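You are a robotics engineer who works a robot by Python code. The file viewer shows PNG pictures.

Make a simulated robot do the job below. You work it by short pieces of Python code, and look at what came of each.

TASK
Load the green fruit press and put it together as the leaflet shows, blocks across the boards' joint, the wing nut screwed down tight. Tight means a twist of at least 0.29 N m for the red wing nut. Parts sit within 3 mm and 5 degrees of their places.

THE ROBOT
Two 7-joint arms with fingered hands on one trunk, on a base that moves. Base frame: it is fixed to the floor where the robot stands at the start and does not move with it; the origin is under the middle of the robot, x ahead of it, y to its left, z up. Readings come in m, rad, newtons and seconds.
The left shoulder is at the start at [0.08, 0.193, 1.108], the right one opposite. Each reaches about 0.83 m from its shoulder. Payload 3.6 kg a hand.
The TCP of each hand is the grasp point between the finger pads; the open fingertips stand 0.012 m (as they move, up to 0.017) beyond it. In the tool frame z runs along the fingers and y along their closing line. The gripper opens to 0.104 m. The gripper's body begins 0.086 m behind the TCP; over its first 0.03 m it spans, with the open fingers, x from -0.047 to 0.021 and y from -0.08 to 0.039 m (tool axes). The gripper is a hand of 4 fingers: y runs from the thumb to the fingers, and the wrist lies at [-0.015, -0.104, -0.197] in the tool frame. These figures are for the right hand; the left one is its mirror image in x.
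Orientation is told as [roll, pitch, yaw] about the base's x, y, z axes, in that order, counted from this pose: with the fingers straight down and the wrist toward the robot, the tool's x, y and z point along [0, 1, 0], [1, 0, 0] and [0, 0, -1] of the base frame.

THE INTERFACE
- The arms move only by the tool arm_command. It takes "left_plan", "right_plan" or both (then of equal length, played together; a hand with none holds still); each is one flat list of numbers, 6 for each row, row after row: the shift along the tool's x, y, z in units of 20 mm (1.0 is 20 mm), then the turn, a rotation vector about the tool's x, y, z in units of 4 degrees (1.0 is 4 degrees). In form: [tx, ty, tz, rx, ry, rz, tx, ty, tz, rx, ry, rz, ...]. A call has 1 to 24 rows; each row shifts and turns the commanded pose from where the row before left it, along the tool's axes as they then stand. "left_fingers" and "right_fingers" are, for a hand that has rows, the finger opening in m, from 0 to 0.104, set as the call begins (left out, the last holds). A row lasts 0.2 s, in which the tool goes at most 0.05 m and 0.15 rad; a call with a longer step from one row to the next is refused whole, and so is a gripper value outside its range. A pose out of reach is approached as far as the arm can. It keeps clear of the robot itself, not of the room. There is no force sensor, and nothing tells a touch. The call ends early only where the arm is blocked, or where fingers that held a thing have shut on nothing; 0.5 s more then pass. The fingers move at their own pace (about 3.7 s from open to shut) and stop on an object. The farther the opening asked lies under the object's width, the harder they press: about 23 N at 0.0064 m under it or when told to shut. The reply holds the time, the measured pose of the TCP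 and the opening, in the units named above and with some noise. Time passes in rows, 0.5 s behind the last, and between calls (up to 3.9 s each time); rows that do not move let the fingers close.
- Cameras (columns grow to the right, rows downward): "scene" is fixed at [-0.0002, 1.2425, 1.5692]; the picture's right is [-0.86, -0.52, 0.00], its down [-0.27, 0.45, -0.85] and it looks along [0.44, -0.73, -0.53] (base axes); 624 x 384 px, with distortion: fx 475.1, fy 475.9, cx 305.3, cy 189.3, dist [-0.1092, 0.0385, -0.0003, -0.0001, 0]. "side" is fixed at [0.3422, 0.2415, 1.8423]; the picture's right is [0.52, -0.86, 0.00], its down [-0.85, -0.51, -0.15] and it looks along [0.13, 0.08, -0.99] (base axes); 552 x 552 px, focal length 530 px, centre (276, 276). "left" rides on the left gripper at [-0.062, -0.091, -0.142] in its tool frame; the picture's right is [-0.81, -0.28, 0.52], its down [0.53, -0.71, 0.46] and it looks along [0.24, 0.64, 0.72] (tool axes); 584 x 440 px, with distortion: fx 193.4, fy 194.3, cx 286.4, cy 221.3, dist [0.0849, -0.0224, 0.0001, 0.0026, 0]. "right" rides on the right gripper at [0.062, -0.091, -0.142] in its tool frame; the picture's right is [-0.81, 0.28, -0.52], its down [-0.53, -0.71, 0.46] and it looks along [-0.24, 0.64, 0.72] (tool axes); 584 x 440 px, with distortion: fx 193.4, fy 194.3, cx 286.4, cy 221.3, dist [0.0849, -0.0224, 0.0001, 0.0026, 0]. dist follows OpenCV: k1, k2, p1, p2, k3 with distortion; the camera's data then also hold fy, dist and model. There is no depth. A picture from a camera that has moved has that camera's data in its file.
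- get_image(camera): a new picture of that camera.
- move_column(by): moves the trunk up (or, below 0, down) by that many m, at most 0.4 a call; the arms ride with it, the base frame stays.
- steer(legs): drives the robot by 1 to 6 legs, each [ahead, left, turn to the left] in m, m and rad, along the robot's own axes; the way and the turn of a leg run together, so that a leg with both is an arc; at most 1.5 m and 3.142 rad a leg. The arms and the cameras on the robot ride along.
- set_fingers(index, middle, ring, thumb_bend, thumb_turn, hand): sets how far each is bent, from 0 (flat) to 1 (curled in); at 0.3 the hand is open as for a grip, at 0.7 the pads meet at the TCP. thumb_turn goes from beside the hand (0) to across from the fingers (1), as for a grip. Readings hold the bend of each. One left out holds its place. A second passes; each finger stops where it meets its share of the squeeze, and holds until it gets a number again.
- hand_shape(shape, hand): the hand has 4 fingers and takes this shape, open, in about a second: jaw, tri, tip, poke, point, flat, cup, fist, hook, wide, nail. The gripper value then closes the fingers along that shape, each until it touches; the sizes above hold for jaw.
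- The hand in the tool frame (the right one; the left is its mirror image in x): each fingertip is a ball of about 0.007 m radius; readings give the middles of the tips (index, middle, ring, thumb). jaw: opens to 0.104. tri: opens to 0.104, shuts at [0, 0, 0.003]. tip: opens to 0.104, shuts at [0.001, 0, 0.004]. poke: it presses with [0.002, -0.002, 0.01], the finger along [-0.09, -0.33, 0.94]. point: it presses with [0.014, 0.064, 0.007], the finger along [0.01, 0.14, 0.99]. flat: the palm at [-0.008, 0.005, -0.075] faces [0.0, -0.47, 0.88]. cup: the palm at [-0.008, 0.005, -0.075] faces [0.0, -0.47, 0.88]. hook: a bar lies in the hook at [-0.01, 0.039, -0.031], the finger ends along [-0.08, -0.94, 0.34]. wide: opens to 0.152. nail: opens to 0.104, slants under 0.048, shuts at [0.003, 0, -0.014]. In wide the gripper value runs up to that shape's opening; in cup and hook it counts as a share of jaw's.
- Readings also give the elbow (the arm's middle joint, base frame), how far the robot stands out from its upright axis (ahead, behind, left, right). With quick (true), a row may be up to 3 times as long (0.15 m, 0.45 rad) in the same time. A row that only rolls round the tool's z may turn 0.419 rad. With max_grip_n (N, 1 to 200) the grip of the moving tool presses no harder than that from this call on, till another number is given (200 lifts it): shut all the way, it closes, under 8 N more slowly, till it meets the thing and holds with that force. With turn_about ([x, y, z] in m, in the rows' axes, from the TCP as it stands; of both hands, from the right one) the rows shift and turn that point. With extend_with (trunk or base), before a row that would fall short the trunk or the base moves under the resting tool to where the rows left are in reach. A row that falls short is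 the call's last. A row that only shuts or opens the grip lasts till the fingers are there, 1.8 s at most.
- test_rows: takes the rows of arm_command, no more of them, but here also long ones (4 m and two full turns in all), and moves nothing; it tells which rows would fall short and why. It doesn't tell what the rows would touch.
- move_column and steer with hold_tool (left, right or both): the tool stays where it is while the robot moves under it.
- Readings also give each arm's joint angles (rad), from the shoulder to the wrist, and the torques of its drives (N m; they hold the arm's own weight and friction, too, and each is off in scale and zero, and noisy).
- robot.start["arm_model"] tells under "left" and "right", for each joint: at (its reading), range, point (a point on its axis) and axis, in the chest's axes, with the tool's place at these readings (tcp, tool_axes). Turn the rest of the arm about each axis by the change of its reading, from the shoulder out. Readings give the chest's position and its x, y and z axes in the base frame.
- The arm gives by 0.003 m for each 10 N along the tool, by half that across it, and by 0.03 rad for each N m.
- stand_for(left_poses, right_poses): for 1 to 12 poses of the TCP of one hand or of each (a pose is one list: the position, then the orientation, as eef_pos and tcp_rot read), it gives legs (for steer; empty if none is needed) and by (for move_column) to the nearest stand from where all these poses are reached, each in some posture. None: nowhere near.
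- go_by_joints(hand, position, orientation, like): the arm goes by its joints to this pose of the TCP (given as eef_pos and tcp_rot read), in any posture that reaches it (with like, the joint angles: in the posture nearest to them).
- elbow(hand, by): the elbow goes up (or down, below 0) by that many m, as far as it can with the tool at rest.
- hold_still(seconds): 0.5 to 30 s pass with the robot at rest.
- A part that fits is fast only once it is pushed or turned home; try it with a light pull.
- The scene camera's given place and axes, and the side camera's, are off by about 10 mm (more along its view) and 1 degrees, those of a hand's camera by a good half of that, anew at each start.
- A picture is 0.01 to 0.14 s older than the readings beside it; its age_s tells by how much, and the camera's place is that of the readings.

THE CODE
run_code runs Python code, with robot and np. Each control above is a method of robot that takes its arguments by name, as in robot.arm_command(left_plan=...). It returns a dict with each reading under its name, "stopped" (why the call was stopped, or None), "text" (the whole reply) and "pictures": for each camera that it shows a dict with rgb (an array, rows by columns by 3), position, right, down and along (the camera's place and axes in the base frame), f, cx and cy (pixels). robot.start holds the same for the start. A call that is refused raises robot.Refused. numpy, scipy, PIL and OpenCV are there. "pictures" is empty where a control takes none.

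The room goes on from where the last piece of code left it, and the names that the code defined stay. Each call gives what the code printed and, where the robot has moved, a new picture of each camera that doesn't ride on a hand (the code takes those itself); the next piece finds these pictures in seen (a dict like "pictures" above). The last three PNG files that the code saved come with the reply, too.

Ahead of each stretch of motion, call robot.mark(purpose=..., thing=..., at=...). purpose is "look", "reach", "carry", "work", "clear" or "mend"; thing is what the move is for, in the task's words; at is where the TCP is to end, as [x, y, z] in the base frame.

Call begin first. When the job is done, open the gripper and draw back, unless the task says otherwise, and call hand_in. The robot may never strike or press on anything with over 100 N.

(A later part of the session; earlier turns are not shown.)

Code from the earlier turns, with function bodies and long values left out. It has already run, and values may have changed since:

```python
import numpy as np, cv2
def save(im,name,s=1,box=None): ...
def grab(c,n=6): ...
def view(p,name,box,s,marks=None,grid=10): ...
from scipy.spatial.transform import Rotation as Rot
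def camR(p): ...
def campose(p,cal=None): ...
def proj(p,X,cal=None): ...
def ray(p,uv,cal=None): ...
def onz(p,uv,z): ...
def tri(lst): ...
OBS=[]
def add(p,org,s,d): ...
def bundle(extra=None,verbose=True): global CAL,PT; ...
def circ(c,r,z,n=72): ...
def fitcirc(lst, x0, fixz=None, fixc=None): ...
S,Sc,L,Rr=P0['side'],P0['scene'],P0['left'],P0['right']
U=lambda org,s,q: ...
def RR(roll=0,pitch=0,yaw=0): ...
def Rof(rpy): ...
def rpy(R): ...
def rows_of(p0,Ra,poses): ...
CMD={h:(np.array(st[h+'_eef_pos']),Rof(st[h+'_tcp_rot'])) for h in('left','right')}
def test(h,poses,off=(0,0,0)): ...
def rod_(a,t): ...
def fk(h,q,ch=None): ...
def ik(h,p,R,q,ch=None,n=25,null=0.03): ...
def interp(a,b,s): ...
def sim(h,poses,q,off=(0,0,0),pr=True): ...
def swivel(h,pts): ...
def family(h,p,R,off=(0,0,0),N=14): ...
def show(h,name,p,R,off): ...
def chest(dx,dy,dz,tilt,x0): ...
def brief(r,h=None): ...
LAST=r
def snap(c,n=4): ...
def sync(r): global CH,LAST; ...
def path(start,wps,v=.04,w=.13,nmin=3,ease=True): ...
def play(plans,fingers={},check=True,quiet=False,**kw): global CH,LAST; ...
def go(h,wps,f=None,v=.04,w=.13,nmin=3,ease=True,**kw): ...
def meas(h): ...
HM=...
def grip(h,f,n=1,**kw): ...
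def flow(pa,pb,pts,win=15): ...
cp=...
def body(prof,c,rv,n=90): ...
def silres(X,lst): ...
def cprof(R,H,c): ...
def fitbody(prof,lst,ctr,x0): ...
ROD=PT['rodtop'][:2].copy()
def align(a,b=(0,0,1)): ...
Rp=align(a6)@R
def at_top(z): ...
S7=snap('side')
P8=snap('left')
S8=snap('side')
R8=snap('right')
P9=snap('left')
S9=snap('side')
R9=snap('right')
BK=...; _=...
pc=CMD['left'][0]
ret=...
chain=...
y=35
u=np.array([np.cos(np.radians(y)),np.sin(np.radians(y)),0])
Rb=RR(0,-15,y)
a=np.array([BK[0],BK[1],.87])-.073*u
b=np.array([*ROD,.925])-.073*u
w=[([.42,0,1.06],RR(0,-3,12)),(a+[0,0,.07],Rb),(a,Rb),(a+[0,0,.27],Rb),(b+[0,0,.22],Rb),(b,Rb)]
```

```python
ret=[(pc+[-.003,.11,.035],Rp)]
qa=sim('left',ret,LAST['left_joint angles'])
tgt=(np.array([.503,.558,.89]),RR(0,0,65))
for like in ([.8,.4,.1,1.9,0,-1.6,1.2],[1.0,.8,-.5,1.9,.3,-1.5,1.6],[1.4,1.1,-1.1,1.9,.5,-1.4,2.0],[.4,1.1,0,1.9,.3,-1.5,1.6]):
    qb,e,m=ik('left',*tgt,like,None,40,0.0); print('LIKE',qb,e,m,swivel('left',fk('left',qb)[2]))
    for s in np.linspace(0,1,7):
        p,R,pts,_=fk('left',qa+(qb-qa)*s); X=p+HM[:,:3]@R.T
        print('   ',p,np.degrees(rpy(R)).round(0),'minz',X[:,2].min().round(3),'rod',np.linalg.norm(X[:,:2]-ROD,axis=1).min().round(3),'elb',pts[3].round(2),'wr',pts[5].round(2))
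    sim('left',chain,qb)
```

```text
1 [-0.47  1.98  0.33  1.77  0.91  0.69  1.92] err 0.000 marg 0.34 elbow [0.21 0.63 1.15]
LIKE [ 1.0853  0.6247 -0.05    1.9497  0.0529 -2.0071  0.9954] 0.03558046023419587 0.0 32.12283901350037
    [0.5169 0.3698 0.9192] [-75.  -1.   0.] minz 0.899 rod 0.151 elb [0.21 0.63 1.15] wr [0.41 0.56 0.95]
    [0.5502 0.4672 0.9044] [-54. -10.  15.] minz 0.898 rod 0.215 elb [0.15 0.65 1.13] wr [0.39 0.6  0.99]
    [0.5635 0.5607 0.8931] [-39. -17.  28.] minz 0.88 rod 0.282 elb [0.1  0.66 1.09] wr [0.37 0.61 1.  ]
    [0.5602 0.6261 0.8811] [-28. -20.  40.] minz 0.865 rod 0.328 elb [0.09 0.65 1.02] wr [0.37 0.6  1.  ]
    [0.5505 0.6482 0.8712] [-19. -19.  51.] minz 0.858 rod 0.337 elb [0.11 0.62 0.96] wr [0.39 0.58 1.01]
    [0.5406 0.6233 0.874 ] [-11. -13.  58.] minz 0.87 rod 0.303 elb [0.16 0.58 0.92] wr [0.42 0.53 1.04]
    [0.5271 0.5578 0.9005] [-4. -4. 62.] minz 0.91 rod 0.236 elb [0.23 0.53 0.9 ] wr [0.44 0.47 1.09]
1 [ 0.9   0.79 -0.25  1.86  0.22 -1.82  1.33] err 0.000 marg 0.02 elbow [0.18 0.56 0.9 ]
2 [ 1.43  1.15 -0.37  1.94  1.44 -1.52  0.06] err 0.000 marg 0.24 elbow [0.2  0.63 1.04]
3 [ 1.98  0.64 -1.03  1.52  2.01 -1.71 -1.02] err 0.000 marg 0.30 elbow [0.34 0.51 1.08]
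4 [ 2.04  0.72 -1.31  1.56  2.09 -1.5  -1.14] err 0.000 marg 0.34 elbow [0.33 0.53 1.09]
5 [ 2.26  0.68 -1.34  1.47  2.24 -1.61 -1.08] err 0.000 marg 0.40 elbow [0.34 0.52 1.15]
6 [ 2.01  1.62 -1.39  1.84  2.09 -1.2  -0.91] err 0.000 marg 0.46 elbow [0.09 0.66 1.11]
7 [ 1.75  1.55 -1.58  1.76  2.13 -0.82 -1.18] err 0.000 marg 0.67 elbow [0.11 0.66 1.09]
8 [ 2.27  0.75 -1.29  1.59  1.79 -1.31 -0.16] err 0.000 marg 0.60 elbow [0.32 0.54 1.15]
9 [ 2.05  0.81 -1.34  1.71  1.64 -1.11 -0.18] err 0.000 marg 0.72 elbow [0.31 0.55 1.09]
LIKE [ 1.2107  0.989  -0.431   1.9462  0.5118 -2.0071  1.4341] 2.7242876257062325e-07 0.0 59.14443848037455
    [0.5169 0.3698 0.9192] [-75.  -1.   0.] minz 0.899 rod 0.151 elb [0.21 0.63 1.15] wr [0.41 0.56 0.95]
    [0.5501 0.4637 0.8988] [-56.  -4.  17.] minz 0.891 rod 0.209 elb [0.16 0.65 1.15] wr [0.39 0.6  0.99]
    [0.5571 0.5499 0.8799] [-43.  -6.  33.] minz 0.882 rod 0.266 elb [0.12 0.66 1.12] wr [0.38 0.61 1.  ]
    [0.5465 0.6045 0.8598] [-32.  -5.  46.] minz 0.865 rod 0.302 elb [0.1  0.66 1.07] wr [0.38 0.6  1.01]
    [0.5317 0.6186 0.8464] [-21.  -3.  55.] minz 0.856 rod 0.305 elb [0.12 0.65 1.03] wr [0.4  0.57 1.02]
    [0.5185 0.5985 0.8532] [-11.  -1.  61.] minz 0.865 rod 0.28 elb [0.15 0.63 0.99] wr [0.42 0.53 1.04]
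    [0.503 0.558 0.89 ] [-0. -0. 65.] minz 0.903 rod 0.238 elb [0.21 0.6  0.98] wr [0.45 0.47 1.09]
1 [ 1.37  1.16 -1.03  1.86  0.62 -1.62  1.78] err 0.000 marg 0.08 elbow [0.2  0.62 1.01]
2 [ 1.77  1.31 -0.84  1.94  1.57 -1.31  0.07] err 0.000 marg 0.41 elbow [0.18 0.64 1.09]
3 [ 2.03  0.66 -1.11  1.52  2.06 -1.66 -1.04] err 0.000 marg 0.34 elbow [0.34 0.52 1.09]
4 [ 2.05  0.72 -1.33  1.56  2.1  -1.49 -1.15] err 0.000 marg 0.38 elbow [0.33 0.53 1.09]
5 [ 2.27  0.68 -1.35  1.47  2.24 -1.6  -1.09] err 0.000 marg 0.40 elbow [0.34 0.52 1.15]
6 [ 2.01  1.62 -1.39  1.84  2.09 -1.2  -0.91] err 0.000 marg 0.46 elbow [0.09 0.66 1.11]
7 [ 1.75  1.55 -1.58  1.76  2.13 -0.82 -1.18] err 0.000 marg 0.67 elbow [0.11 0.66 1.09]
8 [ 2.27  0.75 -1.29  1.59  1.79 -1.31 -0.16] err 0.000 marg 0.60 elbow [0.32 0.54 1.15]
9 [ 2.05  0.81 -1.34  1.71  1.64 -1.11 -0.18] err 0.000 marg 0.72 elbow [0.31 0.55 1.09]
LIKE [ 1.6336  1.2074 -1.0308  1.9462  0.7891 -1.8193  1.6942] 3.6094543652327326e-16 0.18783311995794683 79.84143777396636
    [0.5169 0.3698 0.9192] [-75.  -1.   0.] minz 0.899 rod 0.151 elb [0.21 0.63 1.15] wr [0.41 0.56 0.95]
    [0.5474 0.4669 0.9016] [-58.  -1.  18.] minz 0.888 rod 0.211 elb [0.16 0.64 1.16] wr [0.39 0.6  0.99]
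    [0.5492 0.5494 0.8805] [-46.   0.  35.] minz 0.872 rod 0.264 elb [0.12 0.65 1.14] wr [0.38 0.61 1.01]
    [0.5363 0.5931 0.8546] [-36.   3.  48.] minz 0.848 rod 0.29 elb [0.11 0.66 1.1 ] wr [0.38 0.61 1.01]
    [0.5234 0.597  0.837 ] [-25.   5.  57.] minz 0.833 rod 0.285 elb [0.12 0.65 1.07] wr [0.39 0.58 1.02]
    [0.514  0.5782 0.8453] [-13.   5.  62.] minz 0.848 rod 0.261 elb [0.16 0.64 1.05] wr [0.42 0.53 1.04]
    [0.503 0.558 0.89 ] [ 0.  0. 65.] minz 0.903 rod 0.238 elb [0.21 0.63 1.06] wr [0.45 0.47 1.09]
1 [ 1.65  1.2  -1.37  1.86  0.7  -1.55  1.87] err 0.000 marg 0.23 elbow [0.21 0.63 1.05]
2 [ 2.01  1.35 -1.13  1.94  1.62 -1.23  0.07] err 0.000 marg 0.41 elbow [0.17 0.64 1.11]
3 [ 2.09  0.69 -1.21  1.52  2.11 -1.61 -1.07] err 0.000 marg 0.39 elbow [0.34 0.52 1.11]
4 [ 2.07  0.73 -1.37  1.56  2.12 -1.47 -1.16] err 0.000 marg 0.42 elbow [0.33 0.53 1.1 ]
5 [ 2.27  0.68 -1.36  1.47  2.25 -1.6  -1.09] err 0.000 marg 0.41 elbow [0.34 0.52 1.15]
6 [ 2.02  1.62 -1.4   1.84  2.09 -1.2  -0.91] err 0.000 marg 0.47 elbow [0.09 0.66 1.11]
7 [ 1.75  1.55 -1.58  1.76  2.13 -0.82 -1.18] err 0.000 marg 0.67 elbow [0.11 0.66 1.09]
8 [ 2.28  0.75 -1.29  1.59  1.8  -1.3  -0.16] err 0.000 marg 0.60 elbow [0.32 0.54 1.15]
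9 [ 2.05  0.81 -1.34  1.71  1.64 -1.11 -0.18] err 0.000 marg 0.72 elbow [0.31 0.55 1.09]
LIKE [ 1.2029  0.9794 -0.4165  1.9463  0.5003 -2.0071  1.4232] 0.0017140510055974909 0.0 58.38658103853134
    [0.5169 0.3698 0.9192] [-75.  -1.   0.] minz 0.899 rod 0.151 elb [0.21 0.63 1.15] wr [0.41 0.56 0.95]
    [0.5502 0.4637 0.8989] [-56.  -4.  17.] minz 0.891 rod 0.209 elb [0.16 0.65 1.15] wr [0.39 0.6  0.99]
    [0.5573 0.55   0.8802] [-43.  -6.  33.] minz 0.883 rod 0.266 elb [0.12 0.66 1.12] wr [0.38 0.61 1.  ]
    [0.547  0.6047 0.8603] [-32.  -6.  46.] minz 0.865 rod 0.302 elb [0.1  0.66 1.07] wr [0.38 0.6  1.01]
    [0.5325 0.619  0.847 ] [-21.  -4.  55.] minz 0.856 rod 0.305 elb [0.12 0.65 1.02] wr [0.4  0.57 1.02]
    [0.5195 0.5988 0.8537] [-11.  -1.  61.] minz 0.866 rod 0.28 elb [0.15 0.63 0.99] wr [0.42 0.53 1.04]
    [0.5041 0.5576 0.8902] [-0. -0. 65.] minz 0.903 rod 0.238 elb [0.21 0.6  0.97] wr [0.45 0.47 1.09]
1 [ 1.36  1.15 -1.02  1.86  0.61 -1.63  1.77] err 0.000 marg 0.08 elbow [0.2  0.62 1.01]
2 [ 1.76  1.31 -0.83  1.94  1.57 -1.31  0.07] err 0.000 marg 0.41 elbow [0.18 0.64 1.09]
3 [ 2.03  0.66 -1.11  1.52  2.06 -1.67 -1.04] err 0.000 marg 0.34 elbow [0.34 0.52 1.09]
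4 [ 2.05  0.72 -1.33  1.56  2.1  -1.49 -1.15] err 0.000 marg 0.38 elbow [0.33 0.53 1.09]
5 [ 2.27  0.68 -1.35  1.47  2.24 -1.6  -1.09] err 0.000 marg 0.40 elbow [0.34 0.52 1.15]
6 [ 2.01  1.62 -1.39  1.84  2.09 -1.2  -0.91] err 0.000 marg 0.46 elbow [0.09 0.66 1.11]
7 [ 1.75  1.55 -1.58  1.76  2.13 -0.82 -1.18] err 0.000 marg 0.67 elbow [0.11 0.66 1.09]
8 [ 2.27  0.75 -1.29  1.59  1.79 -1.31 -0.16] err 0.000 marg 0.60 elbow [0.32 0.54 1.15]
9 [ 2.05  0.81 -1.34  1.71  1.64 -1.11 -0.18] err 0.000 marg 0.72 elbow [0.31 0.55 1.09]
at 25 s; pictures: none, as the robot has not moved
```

```python
tgt=(np.array([.503,.558,.92]),RR(0,0,65))
qb,e,m=ik('left',*tgt,[1.85,1.25,-1.35,1.95,.9,-1.7,1.85],None,40,0.0); print(qb,e,m)
print(min((fk('left',qa+(qb-qa)*s)[0]+HM[:,:3]@fk('left',qa+(qb-qa)*s)[1].T)[:,2].min() for s in np.linspace(0,1,21)))
robot.mark(purpose='clear',thing='fruit cake',at=[float(x) for x in ret[0][0]])
r=grip('left',0.152,1)
assert r['left_width']>0.145
r=go('left',ret,v=.035)
robot.mark(purpose='reach',thing='first board',at=[.503,.558,.92])
r=robot.go_by_joints(hand='left',position=[float(x) for x in tgt[0]],orientation=[float(x) for x in rpy(tgt[1])],like=[float(x) for x in qb])
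LAST=r; CMD['left']=tgt; brief(r)
S10=snap('side'); R10=snap('right'); P10=snap('left')
view(S10,'c.png',(280,230,360,310),12,marks=proj(S7,circ(ROD,.019,.912,24)))
view(P10,'a.png',(130,50,584,440),3.5)
```

```text
[ 1.9481  1.2417 -1.3146  1.9476  0.904  -1.8048  1.723 ] 2.2596169488571444e-16 0.20228135515373347
0.8414821689055731
t 26.7 stopped None
left [0.5202 0.2598 0.8836] [-74.71  -1.66   0.06] w 0.1515 wide [0.14, 0.16, 0.13, 0.0, 1.0]
  tips [[-0.0056, 0.081, -0.0138], [0.0117, 0.0828, -0.0128], [0.0285, 0.0841, -0.0149], [0.0004, -0.0838, -0.0151]]
  q [-0.911, 2.077, 0.791, 1.897, 1.332, 0.476, 1.41] tau [10.61, 1.72, 6.37, 0.15, 0.02, 0.82, 0.12] elbow [0.2543, 0.6072, 1.1043]
  err mm [ 0.3 -0.  -0.6] deg [-0.12 -0.33 -0.08]
t 28.1 stopped None
left [0.5189 0.3703 0.9194] [-74.71  -1.66   0.11] w 0.1515 wide [0.14, 0.16, 0.13, 0.0, 1.0]
  tips [[-0.0056, 0.081, -0.0138], [0.0113, 0.0825, -0.013], [0.0277, 0.0834, -0.0167], [0.0004, -0.0838, -0.0151]]
  q [-0.524, 1.936, 0.422, 1.766, 0.827, 0.651, 1.974] tau [9.09, 5.53, 6.58, -1.11, 0.45, 0.6, 0.14] elbow [0.2009, 0.6317, 1.1412]
  err mm [2.  0.5 0.2] deg [-0.12 -0.33 -0.02]
t 32.7 stopped None
left [0.5029 0.5575 0.9201] [ 0.11  0.   65.03] w 0.1515 wide [0.14, 0.16, 0.13, 0.0, 1.0]
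  tips [[-0.0056, 0.081, -0.0138], [0.0113, 0.0825, -0.013], [0.0277, 0.0834, -0.0167], [0.0004, -0.0838, -0.0151]]
  q [1.873, 1.239, -1.232, 1.951, 0.883, -1.82, 1.709] tau [9.9, 2.35, 7.11, -0.22, -0.58, -0.41, 0.16] elbow [0.2098, 0.6296, 1.086]
right [0.3546 0.0109 1.0799] [ 0.    0.11 -0.11] w 0.1037 jaw [0.3, 0.3, 0.3, 0.3, 0.97]
  tips [[0.0058, 0.0577, 0.0033], [-0.011, 0.059, 0.004], [-0.0285, 0.0586, 0.0001], [0.001, -0.0596, 0.0025]]
  q [2.335, 0.894, -0.939, 2.508, -1.513, 1.955, -1.602] tau [10.26, -1.42, 4.14, -3.17, -0.68, -0.04, -0.03] elbow [0.2853, -0.2676, 1.1682]
at 33 s; pictures: scene, side, c.png, a.png
```

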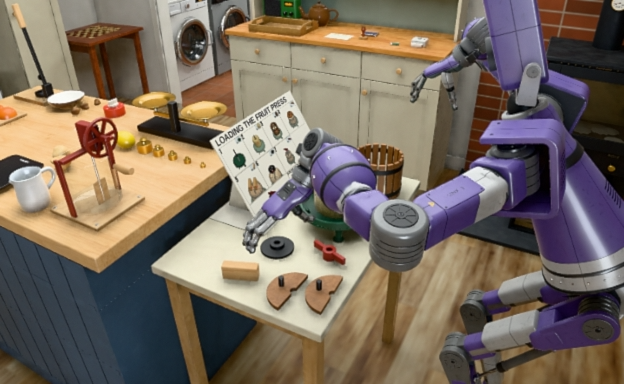

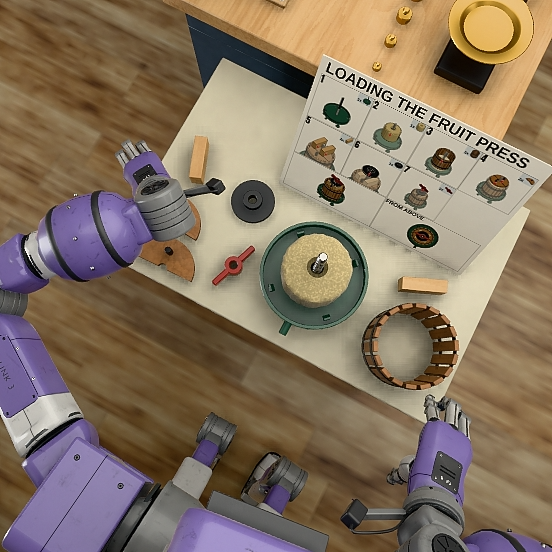

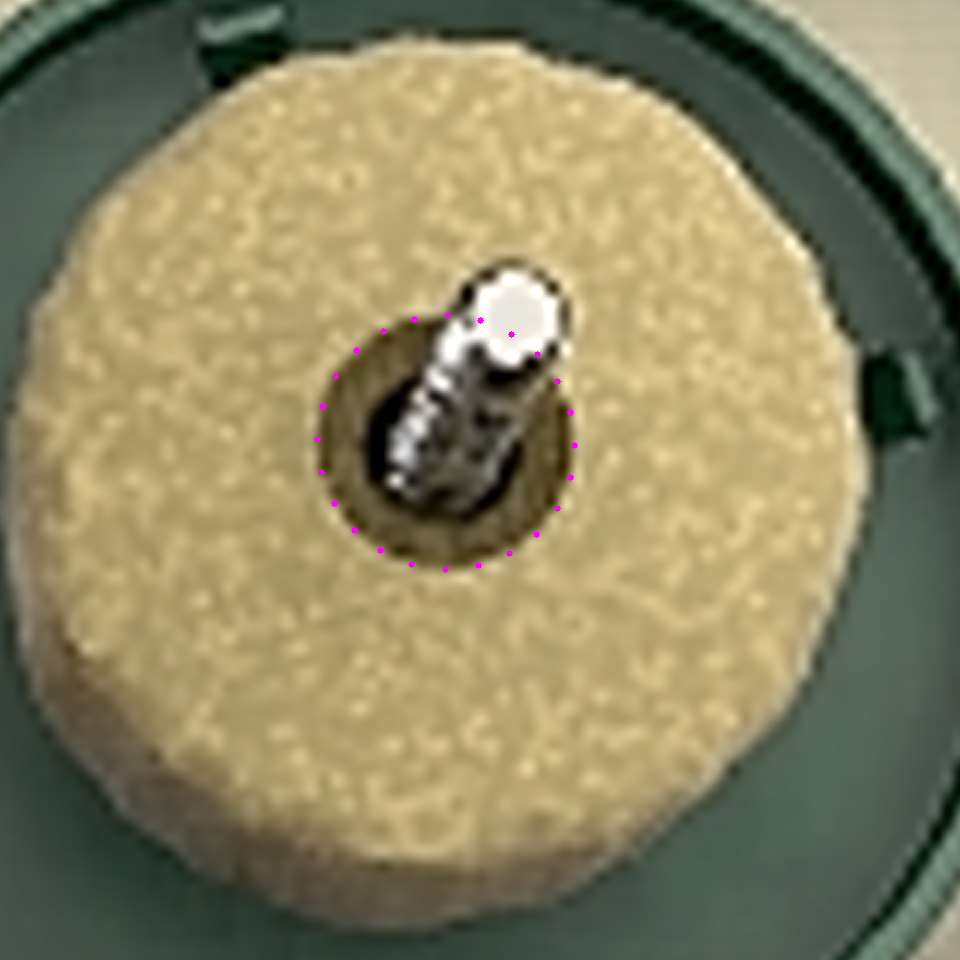

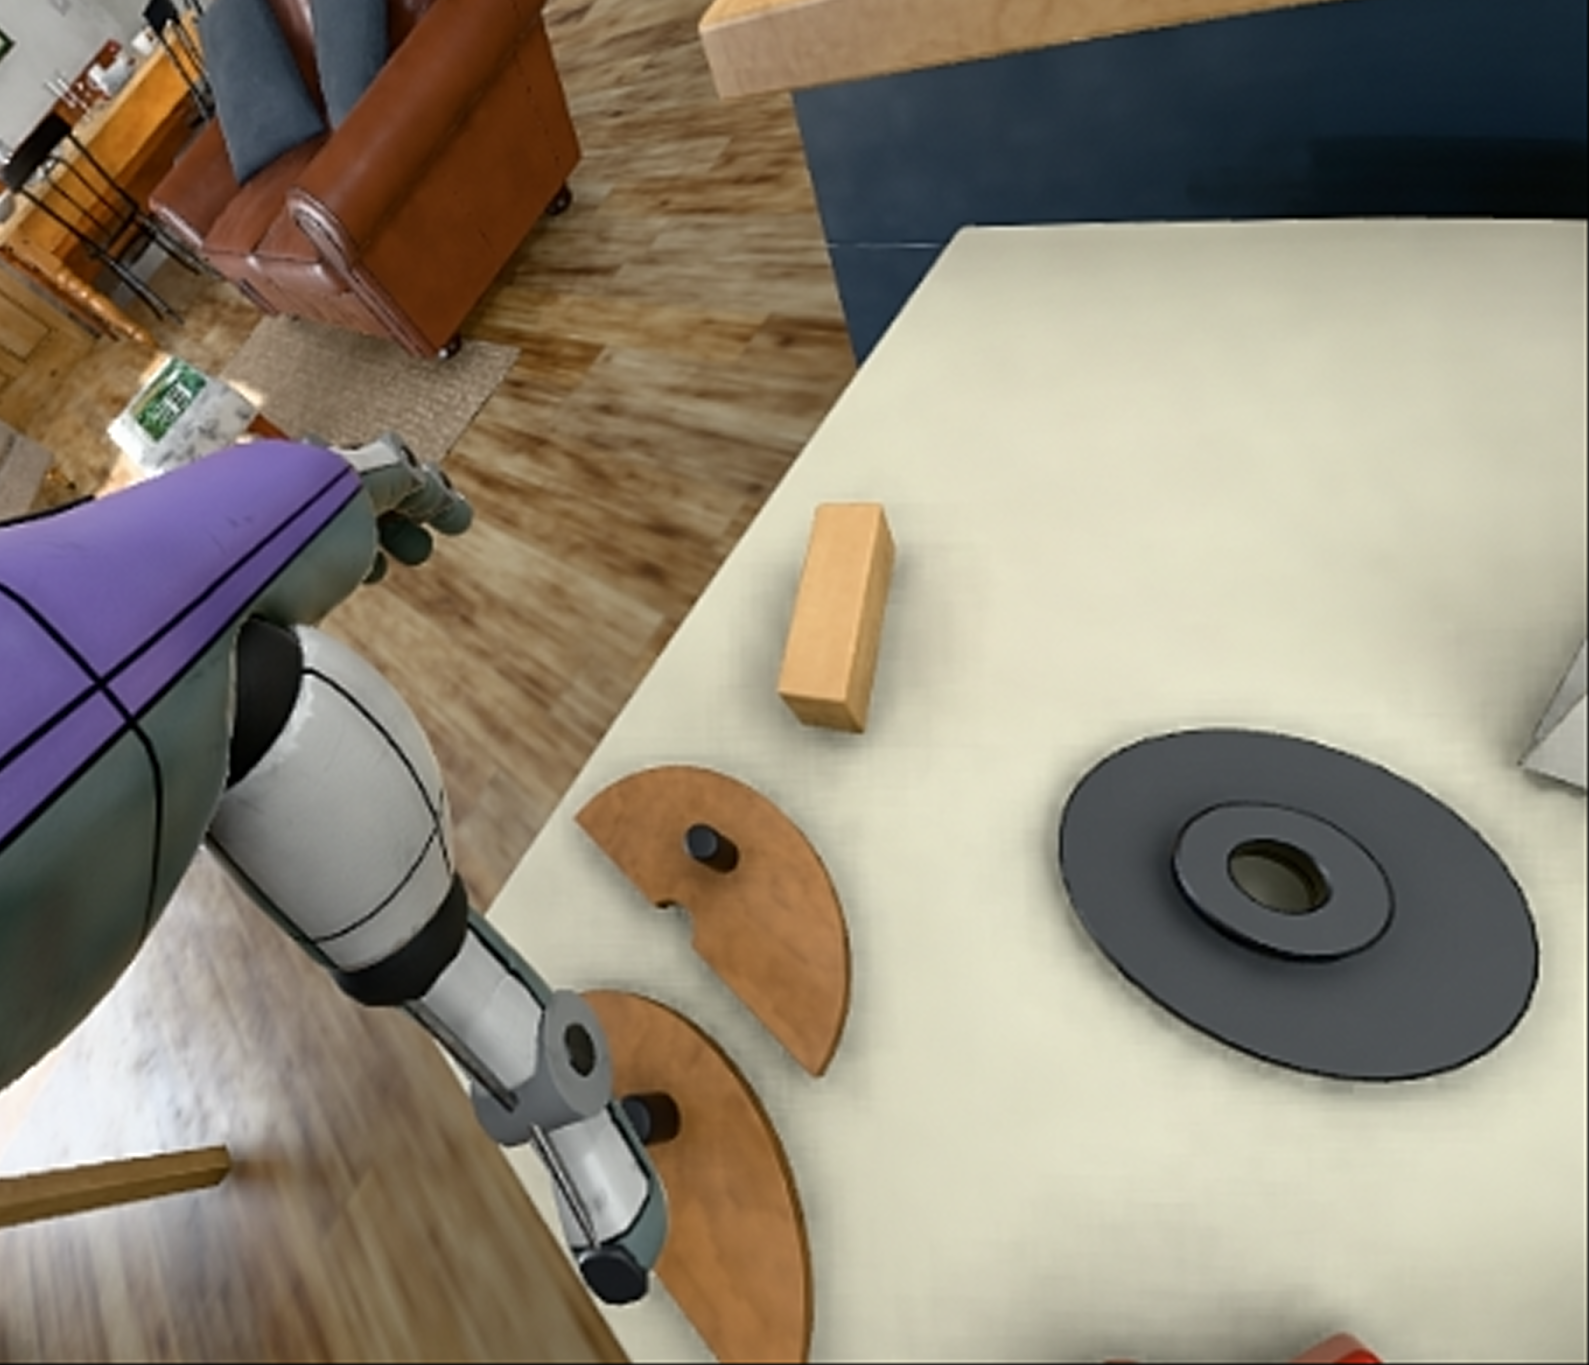

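```python
add(P10,(130,50),3.5,dict(plate=(1279,876),k1=(700,841),b1L=(574,820),b1R=(818,1077),A1=(818,505),A2=(882,503),A3=(846,701),A4=(778,692),tFL=(962,226)))
bundle(verbose=False); print(PT['rodtop'],PT['k1'],PT['plate'])
print([ (k,np.round(proj(p,PT[k])-uv,1)) for p,k,uv in OBS if p is P10])
bl=[(S,(270,130),5,[(933,1075),(527,1078),(754,876),(702,1283),(872,947),(568,945),(577,1215),(890,1205)]),(L,(210,0),4,[(1080,525),(1194,513),(1357,202),(1258,206),(1062,268),(991,519)]),(Rr,(0,0),4,[(963,781),(1120,950),(853,889),(992,1037),(892,985),(1074,842)])]
BK,_=fitcirc(bl,[.5,.05,.89,.07]); print(BK,_)
az=[np.degrees(np.arctan2(*(onz(S,U((270,130),5,q),BK[2])[:2]-BK[:2])[::-1]))%360 for q in bl[0][3]]; print(np.round(az,1),np.mean((np.array(az)+10)%20-10))
yb=40+np.mean((np.array(az)+10)%20-10)
u=np.array([np.cos(np.radians(yb)),np.sin(np.radians(yb)),0]); Rb=RR(0,-18,yb); a=np.array([BK[0],BK[1],BK[2]-.018])-.0724*u+Rb[:,0]*.003
robot.mark(purpose='reach',thing='basket',at=[float(x) for x in a])
r=go('right',[([.42,0,1.04],RR(0,-4,12)),(a+[0,0,.055],Rb)],f=0.03,v=.025,w=.08)
R11=snap('right'); S11=snap('side')
view(R11,'a.png',(0,0,454,440),3)
view(S11,'b.png',(340,280,530,470),6)
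```

```text
scene [ 0.0015  0.0008 -0.0055  0.0031 -0.0194  0.0083]
side [ 0.002   0.0002  0.005  -0.0019  0.0118 -0.0055]
left [ 0.002  -0.0072  0.0003  0.0042  0.0072  0.0013]
right [ 0.0008  0.0028  0.0017 -0.0008 -0.0017  0.0004]
[0.5242 0.2495 1.0085] [0.5051 0.5596 0.7971] [0.6018 0.4374 0.7822]
[('plate', array([-0.4, -0.1])), ('k1', array([0.1, 0.1])), ('b1L', array([ 0.4, -0.5])), ('b1R', array([0.2, 0. ])), ('A1', array([ 0.3, -0.1])), ('A2', array([ 0.2, -0.4])), ('A3', array([-0.4,  0.1])), ('A4', array([0.4, 0.1])), ('tFL', array([0.6, 0.7]))]
[0.4971 0.0277 0.8893 0.0725] 0.72
[302.2 121.2  21.4 201.8 342.1  80.7 162.2 262.8] 1.7861692192146554
t 35.8 stopped None
right [ 0.4411 -0.0199  0.9258] [ -0.4  -18.45  42.  ] w 0.0292 jaw [0.58, 0.59, 0.58, 0.59, 1.0]
  tips [[0.0057, 0.0222, 0.0038], [-0.0112, 0.0218, 0.0038], [-0.0272, 0.0235, 0.0002], [0.0, -0.0236, 0.0036]]
  q [1.684, 1.485, -1.223, 2.41, -1.957, 0.593, -2.798] tau [7.01, 4.06, 6.02, 0.68, -0.08, -0.91, 0.06] elbow [0.1323, -0.3489, 1.0939]
  err mm [ 0.  -1.6 -0.5] deg [ 0.02 -0.59  0.09]
at 36 s; pictures: scene, side, a.png, b.png
```

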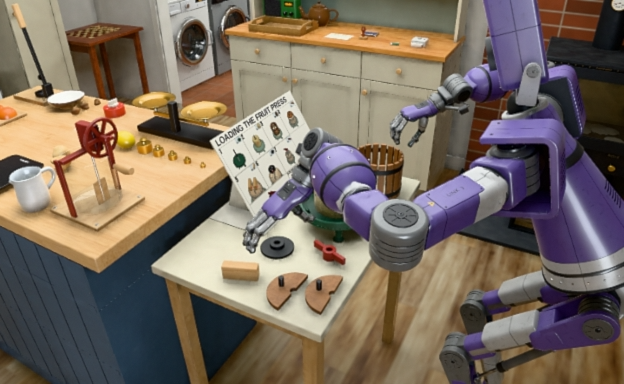

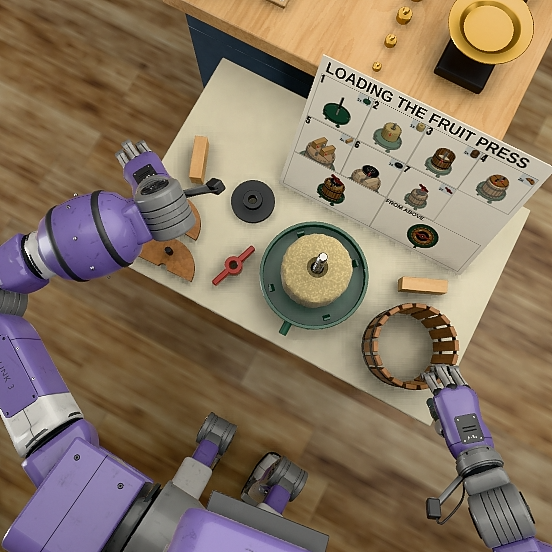

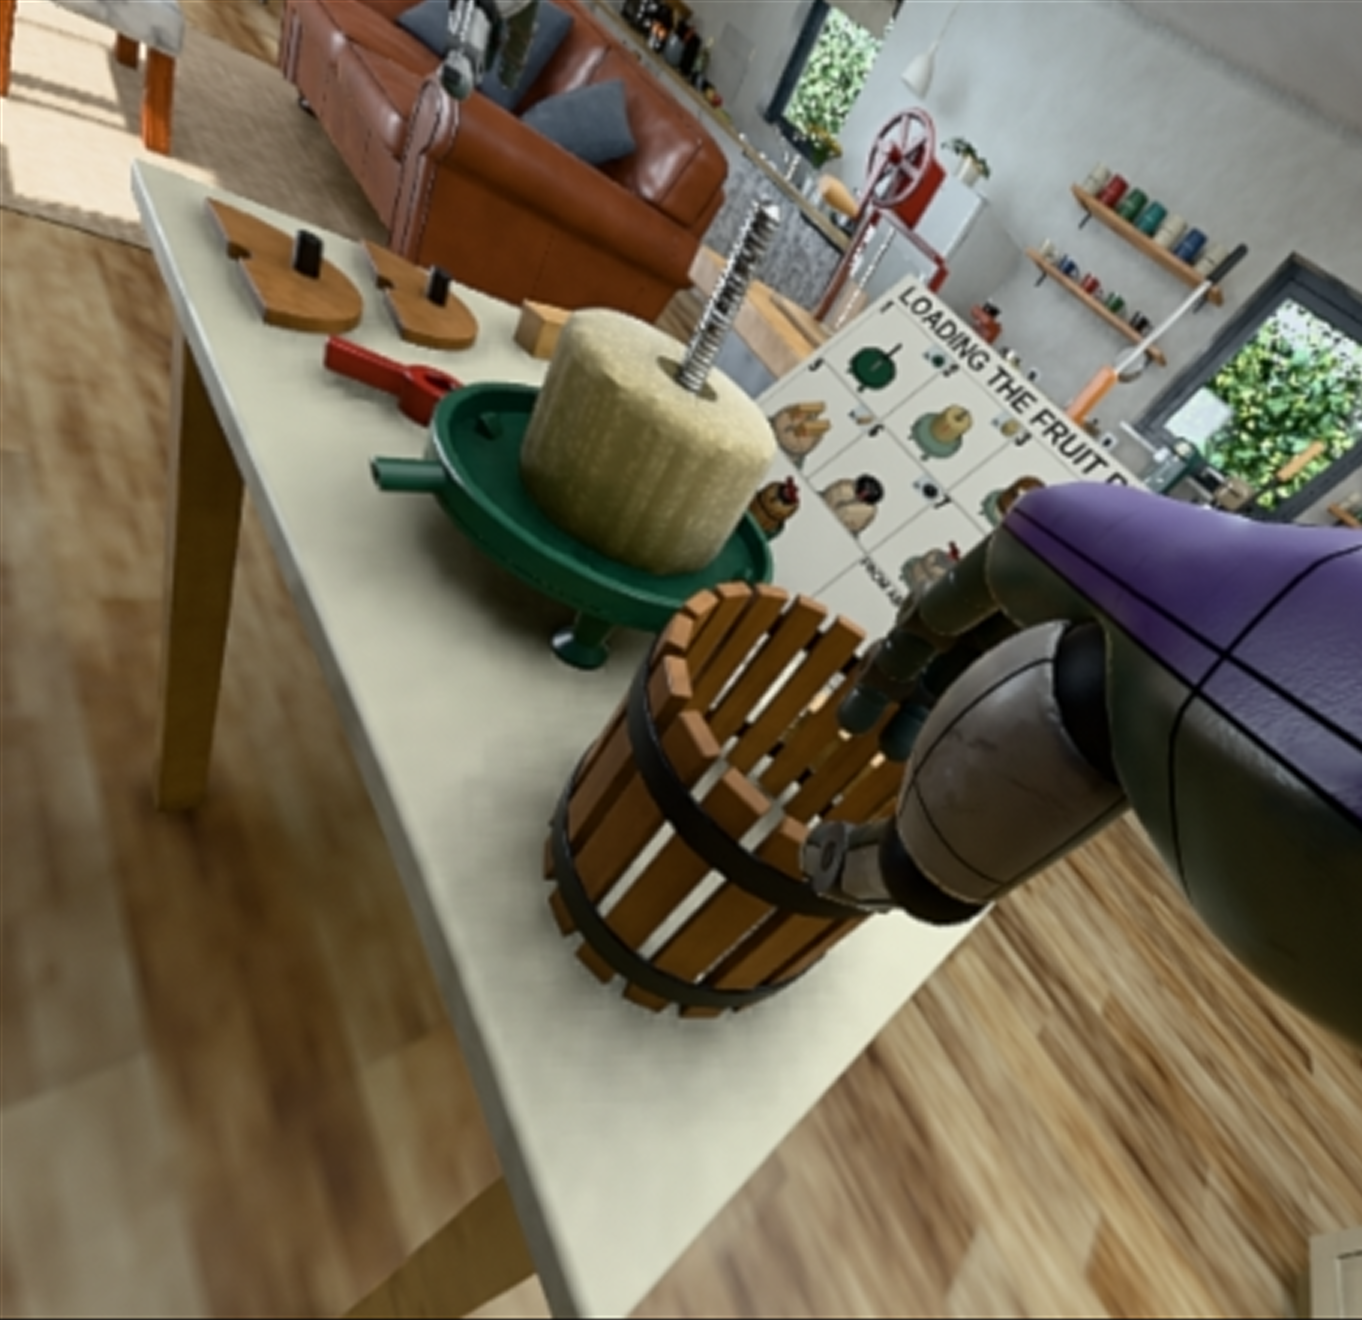

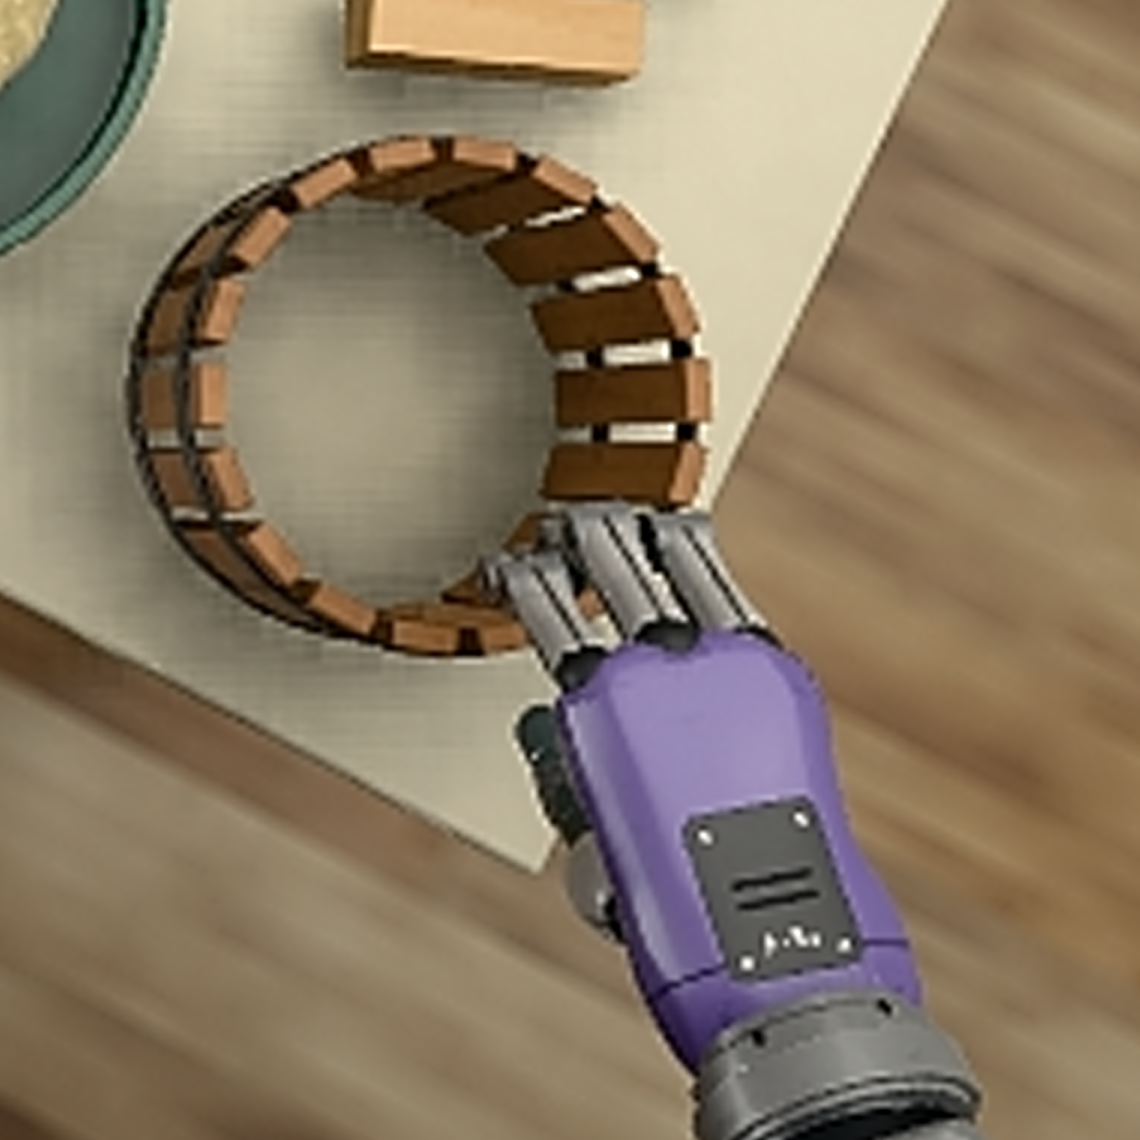

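```python
add(R11,(0,0),3,dict(rodtop=(768,207),k2=(310,234),k1=(441,271),tNL=(134,162),b2L=(208,198),b2R=(267,310),b1R=(404,332),b1L=(361,240),lTL=(907,273),c56=(877,414),c67=(944,487)))
bundle(verbose=False); print(PT['rodtop'])
print([ (k,np.round(proj(p,PT[k])-uv,1)) for p,k,uv in OBS if p is R11])
BK,_=fitcirc(bl,[.5,.05,.89,.07]); print(BK,_)
print(fitcirc([(R11,(0,0),3,[(748,792),(700,735),(677,678),(678,632),(700,603),(735,589),(770,592),(811,604),(850,627)])],BK,fixz=BK[2]))
C11=snap('scene'); p,R=meas('right')
view(C11,'a.png',(375,80,465,160),12,marks=proj(C11,p+np.array(LAST['right_fingertips'])@R.T))
im=R11['rgb'].astype(float); im=(255*(im/255)**.6).astype(np.uint8)
view(im,'b.png',(200,160,360,320),7,marks=proj(R11,p+np.array(LAST['right_fingertips'])@R.T))
```

```text
scene [ 0.0017  0.0021 -0.0072  0.0041 -0.0192  0.0097]
side [ 0.0007  0.0014  0.0041 -0.0011  0.0137 -0.0052]
left [ 0.0025 -0.0067  0.0002  0.0055  0.0078  0.0006]
right [ 0.0019  0.0044  0.0006 -0.0005 -0.001   0.0019]
[0.5243 0.2486 1.008 ]
[('rodtop', array([ 0.4, -1.9])), ('k2', array([ 0.1, -0. ])), ('k1', array([ 0.2, -0.4])), ('tNL', array([-0.1, -0.4])), ('b2L', array([-0.,  0.])), ('b2R', array([-0.1,  0. ])), ('b1R', array([ 0.1, -0.8])), ('b1L', array([ 0.2, -0.1])), ('lTL', array([1.2, 0. ])), ('c56', array([0.3, 1.7])), ('c67', array([-0.2,  0.8]))]
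[0.4969 0.0264 0.8888 0.0727] 0.76
(array([0.4956, 0.0252, 0.8888, 0.0706]), np.float64(0.2))
at 36 s; pictures: a.png, b.png
```

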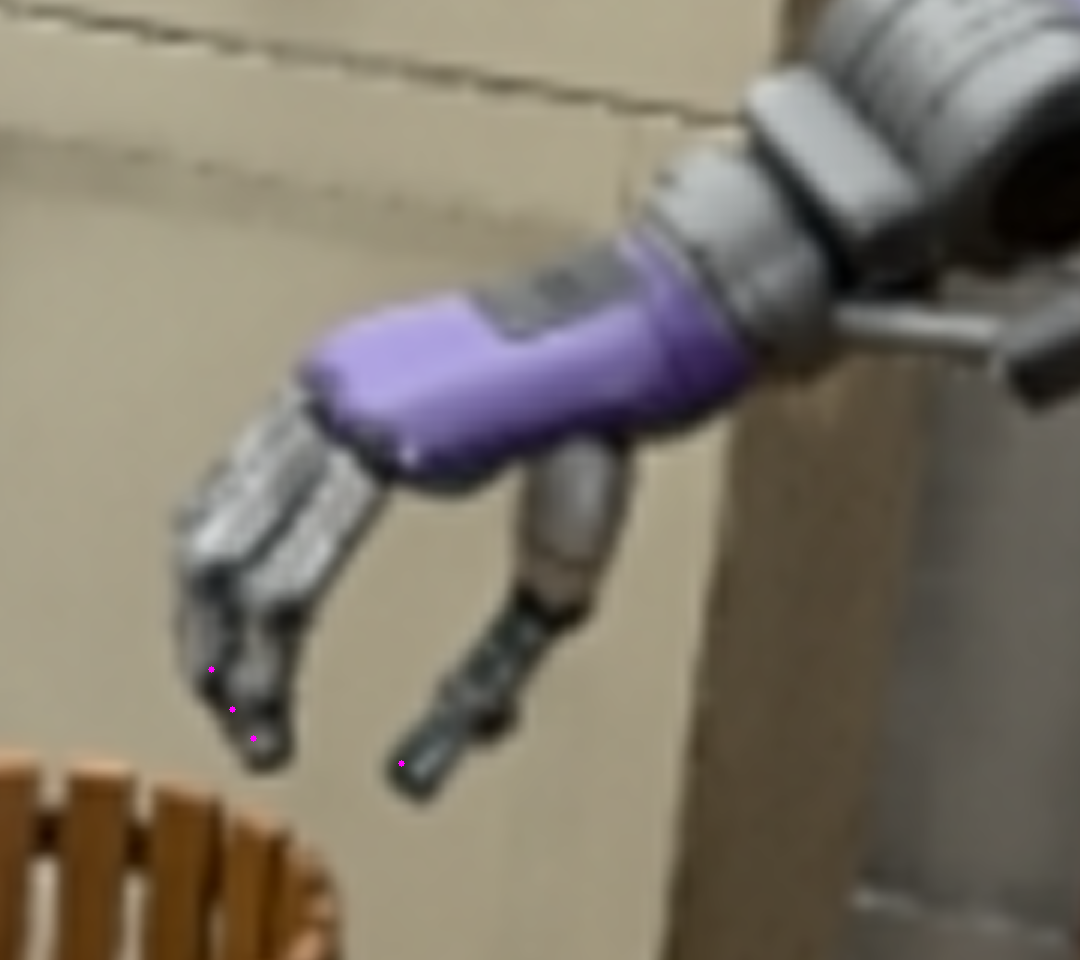

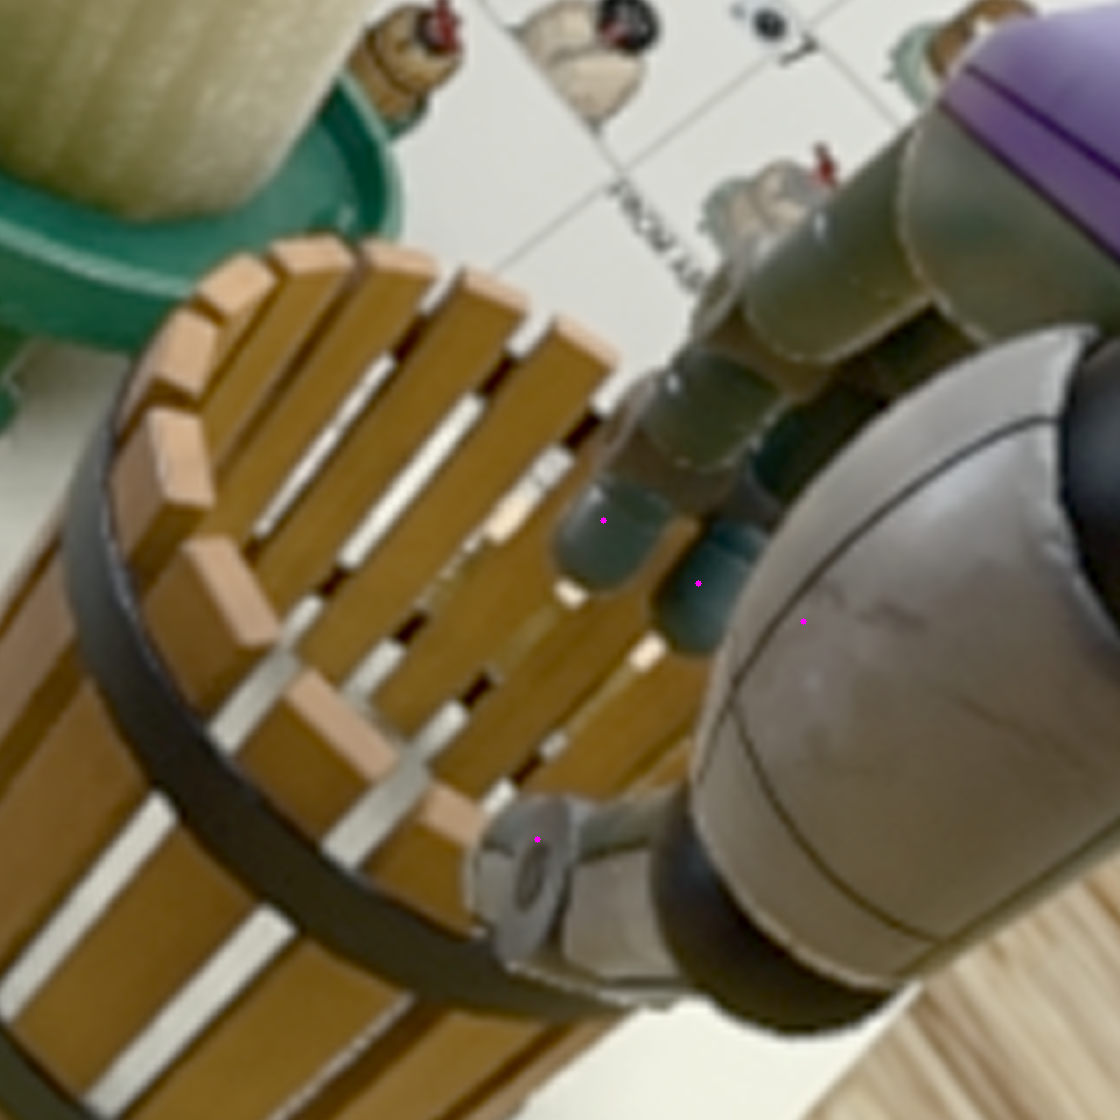

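```python
OBS[:]=[o for o in OBS if not (o[0] is R11 and o[1] in('rodtop','c56'))]
bundle(verbose=False); ROD=PT['rodtop'][:2].copy(); RT=PT['rodtop'][2]; print(ROD,RT)
BK,_=fitcirc(bl,[.5,.05,.89,.07]); print(BK,_)
Rb=RR(0,-25,yb); a=np.array([BK[0],BK[1],BK[2]-.020])-.0742*u+Rb[:,0]*.003
u2=np.array([np.cos(np.radians(30)),np.sin(np.radians(30)),0]); b=np.array([*ROD,.925])-.074*u2
t=test('right',[(a,Rb),(a+[0,0,.04],Rb),(a+[0,0.05,.25],RR(0,-25,35)),(b+[0,0,.22],RR(0,-25,30)),(b,RR(0,-25,30))])['text']; print(t); assert 'every row' in t
r=go('right',[(a,Rb)],v=.014,w=.05)
r=grip('right',0.0,1)
R12=snap('right'); S12=snap('side'); C12=snap('scene')
view(R12,'a.png',(150,150,380,360),5)
view(C12,'b.png',(335,90,465,210),8)
```

```text
scene [ 0.002   0.002  -0.0071  0.0039 -0.0194  0.0099]
side [ 0.0006  0.0016  0.0045 -0.0009  0.0137 -0.0052]
left [ 0.0025 -0.0068  0.0002  0.0051  0.0077  0.0007]
right [ 0.0009  0.0046  0.0011  0.0003 -0.0004  0.0026]
[0.524  0.2489] 1.0083300014489858
[0.4967 0.0268 0.8891 0.0726] 0.77
every row is in reach
right fingertips at the last pose, as now bent (base frame): [[0.475, 0.228, 0.931], [0.484, 0.213, 0.931], [0.491, 0.199, 0.935], [0.443, 0.202, 0.913]]
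t 37.4 stopped None
right [ 0.4389 -0.0182  0.8697] [  0.   -25.32  41.94] w 0.0292 jaw [0.58, 0.59, 0.58, 0.59, 1.0]
  tips [[0.0057, 0.0222, 0.0038], [-0.0112, 0.0218, 0.0038], [-0.0272, 0.0235, 0.0002], [0.0, -0.0236, 0.0036]]
  q [1.457, 1.503, -1.307, 2.375, -2.485, 0.286, -2.498] tau [7.31, 6.23, 5.96, 2.17, 0.03, -0.76, -0.06] elbow [0.1217, -0.3491, 1.0824]
  err mm [-0.5  2.2  0.6] deg [ 0.22 -0.24  0.15]
t 40.2 stopped None
right [ 0.4379 -0.0183  0.8698] [ -0.06 -25.1   42.11] w 0.0083 jaw [0.65, 0.66, 0.62, 0.72, 1.0]
  tips [[0.0059, 0.0156, 0.0039], [-0.0104, 0.0118, 0.0035], [-0.0274, 0.0178, -0.0002], [0.0011, -0.0067, 0.0023]]
  q [1.463, 1.504, -1.311, 2.372, -2.457, 0.284, -2.524] tau [8.2, 5.82, 6.11, 1.85, -0.14, -1.08, 0.04] elbow [0.1217, -0.3491, 1.0824]
  err mm [-1.5  2.1  0.7] deg [ 0.03 -0.11  0.3 ]
at 40 s; pictures: scene, side, a.png, b.png
```

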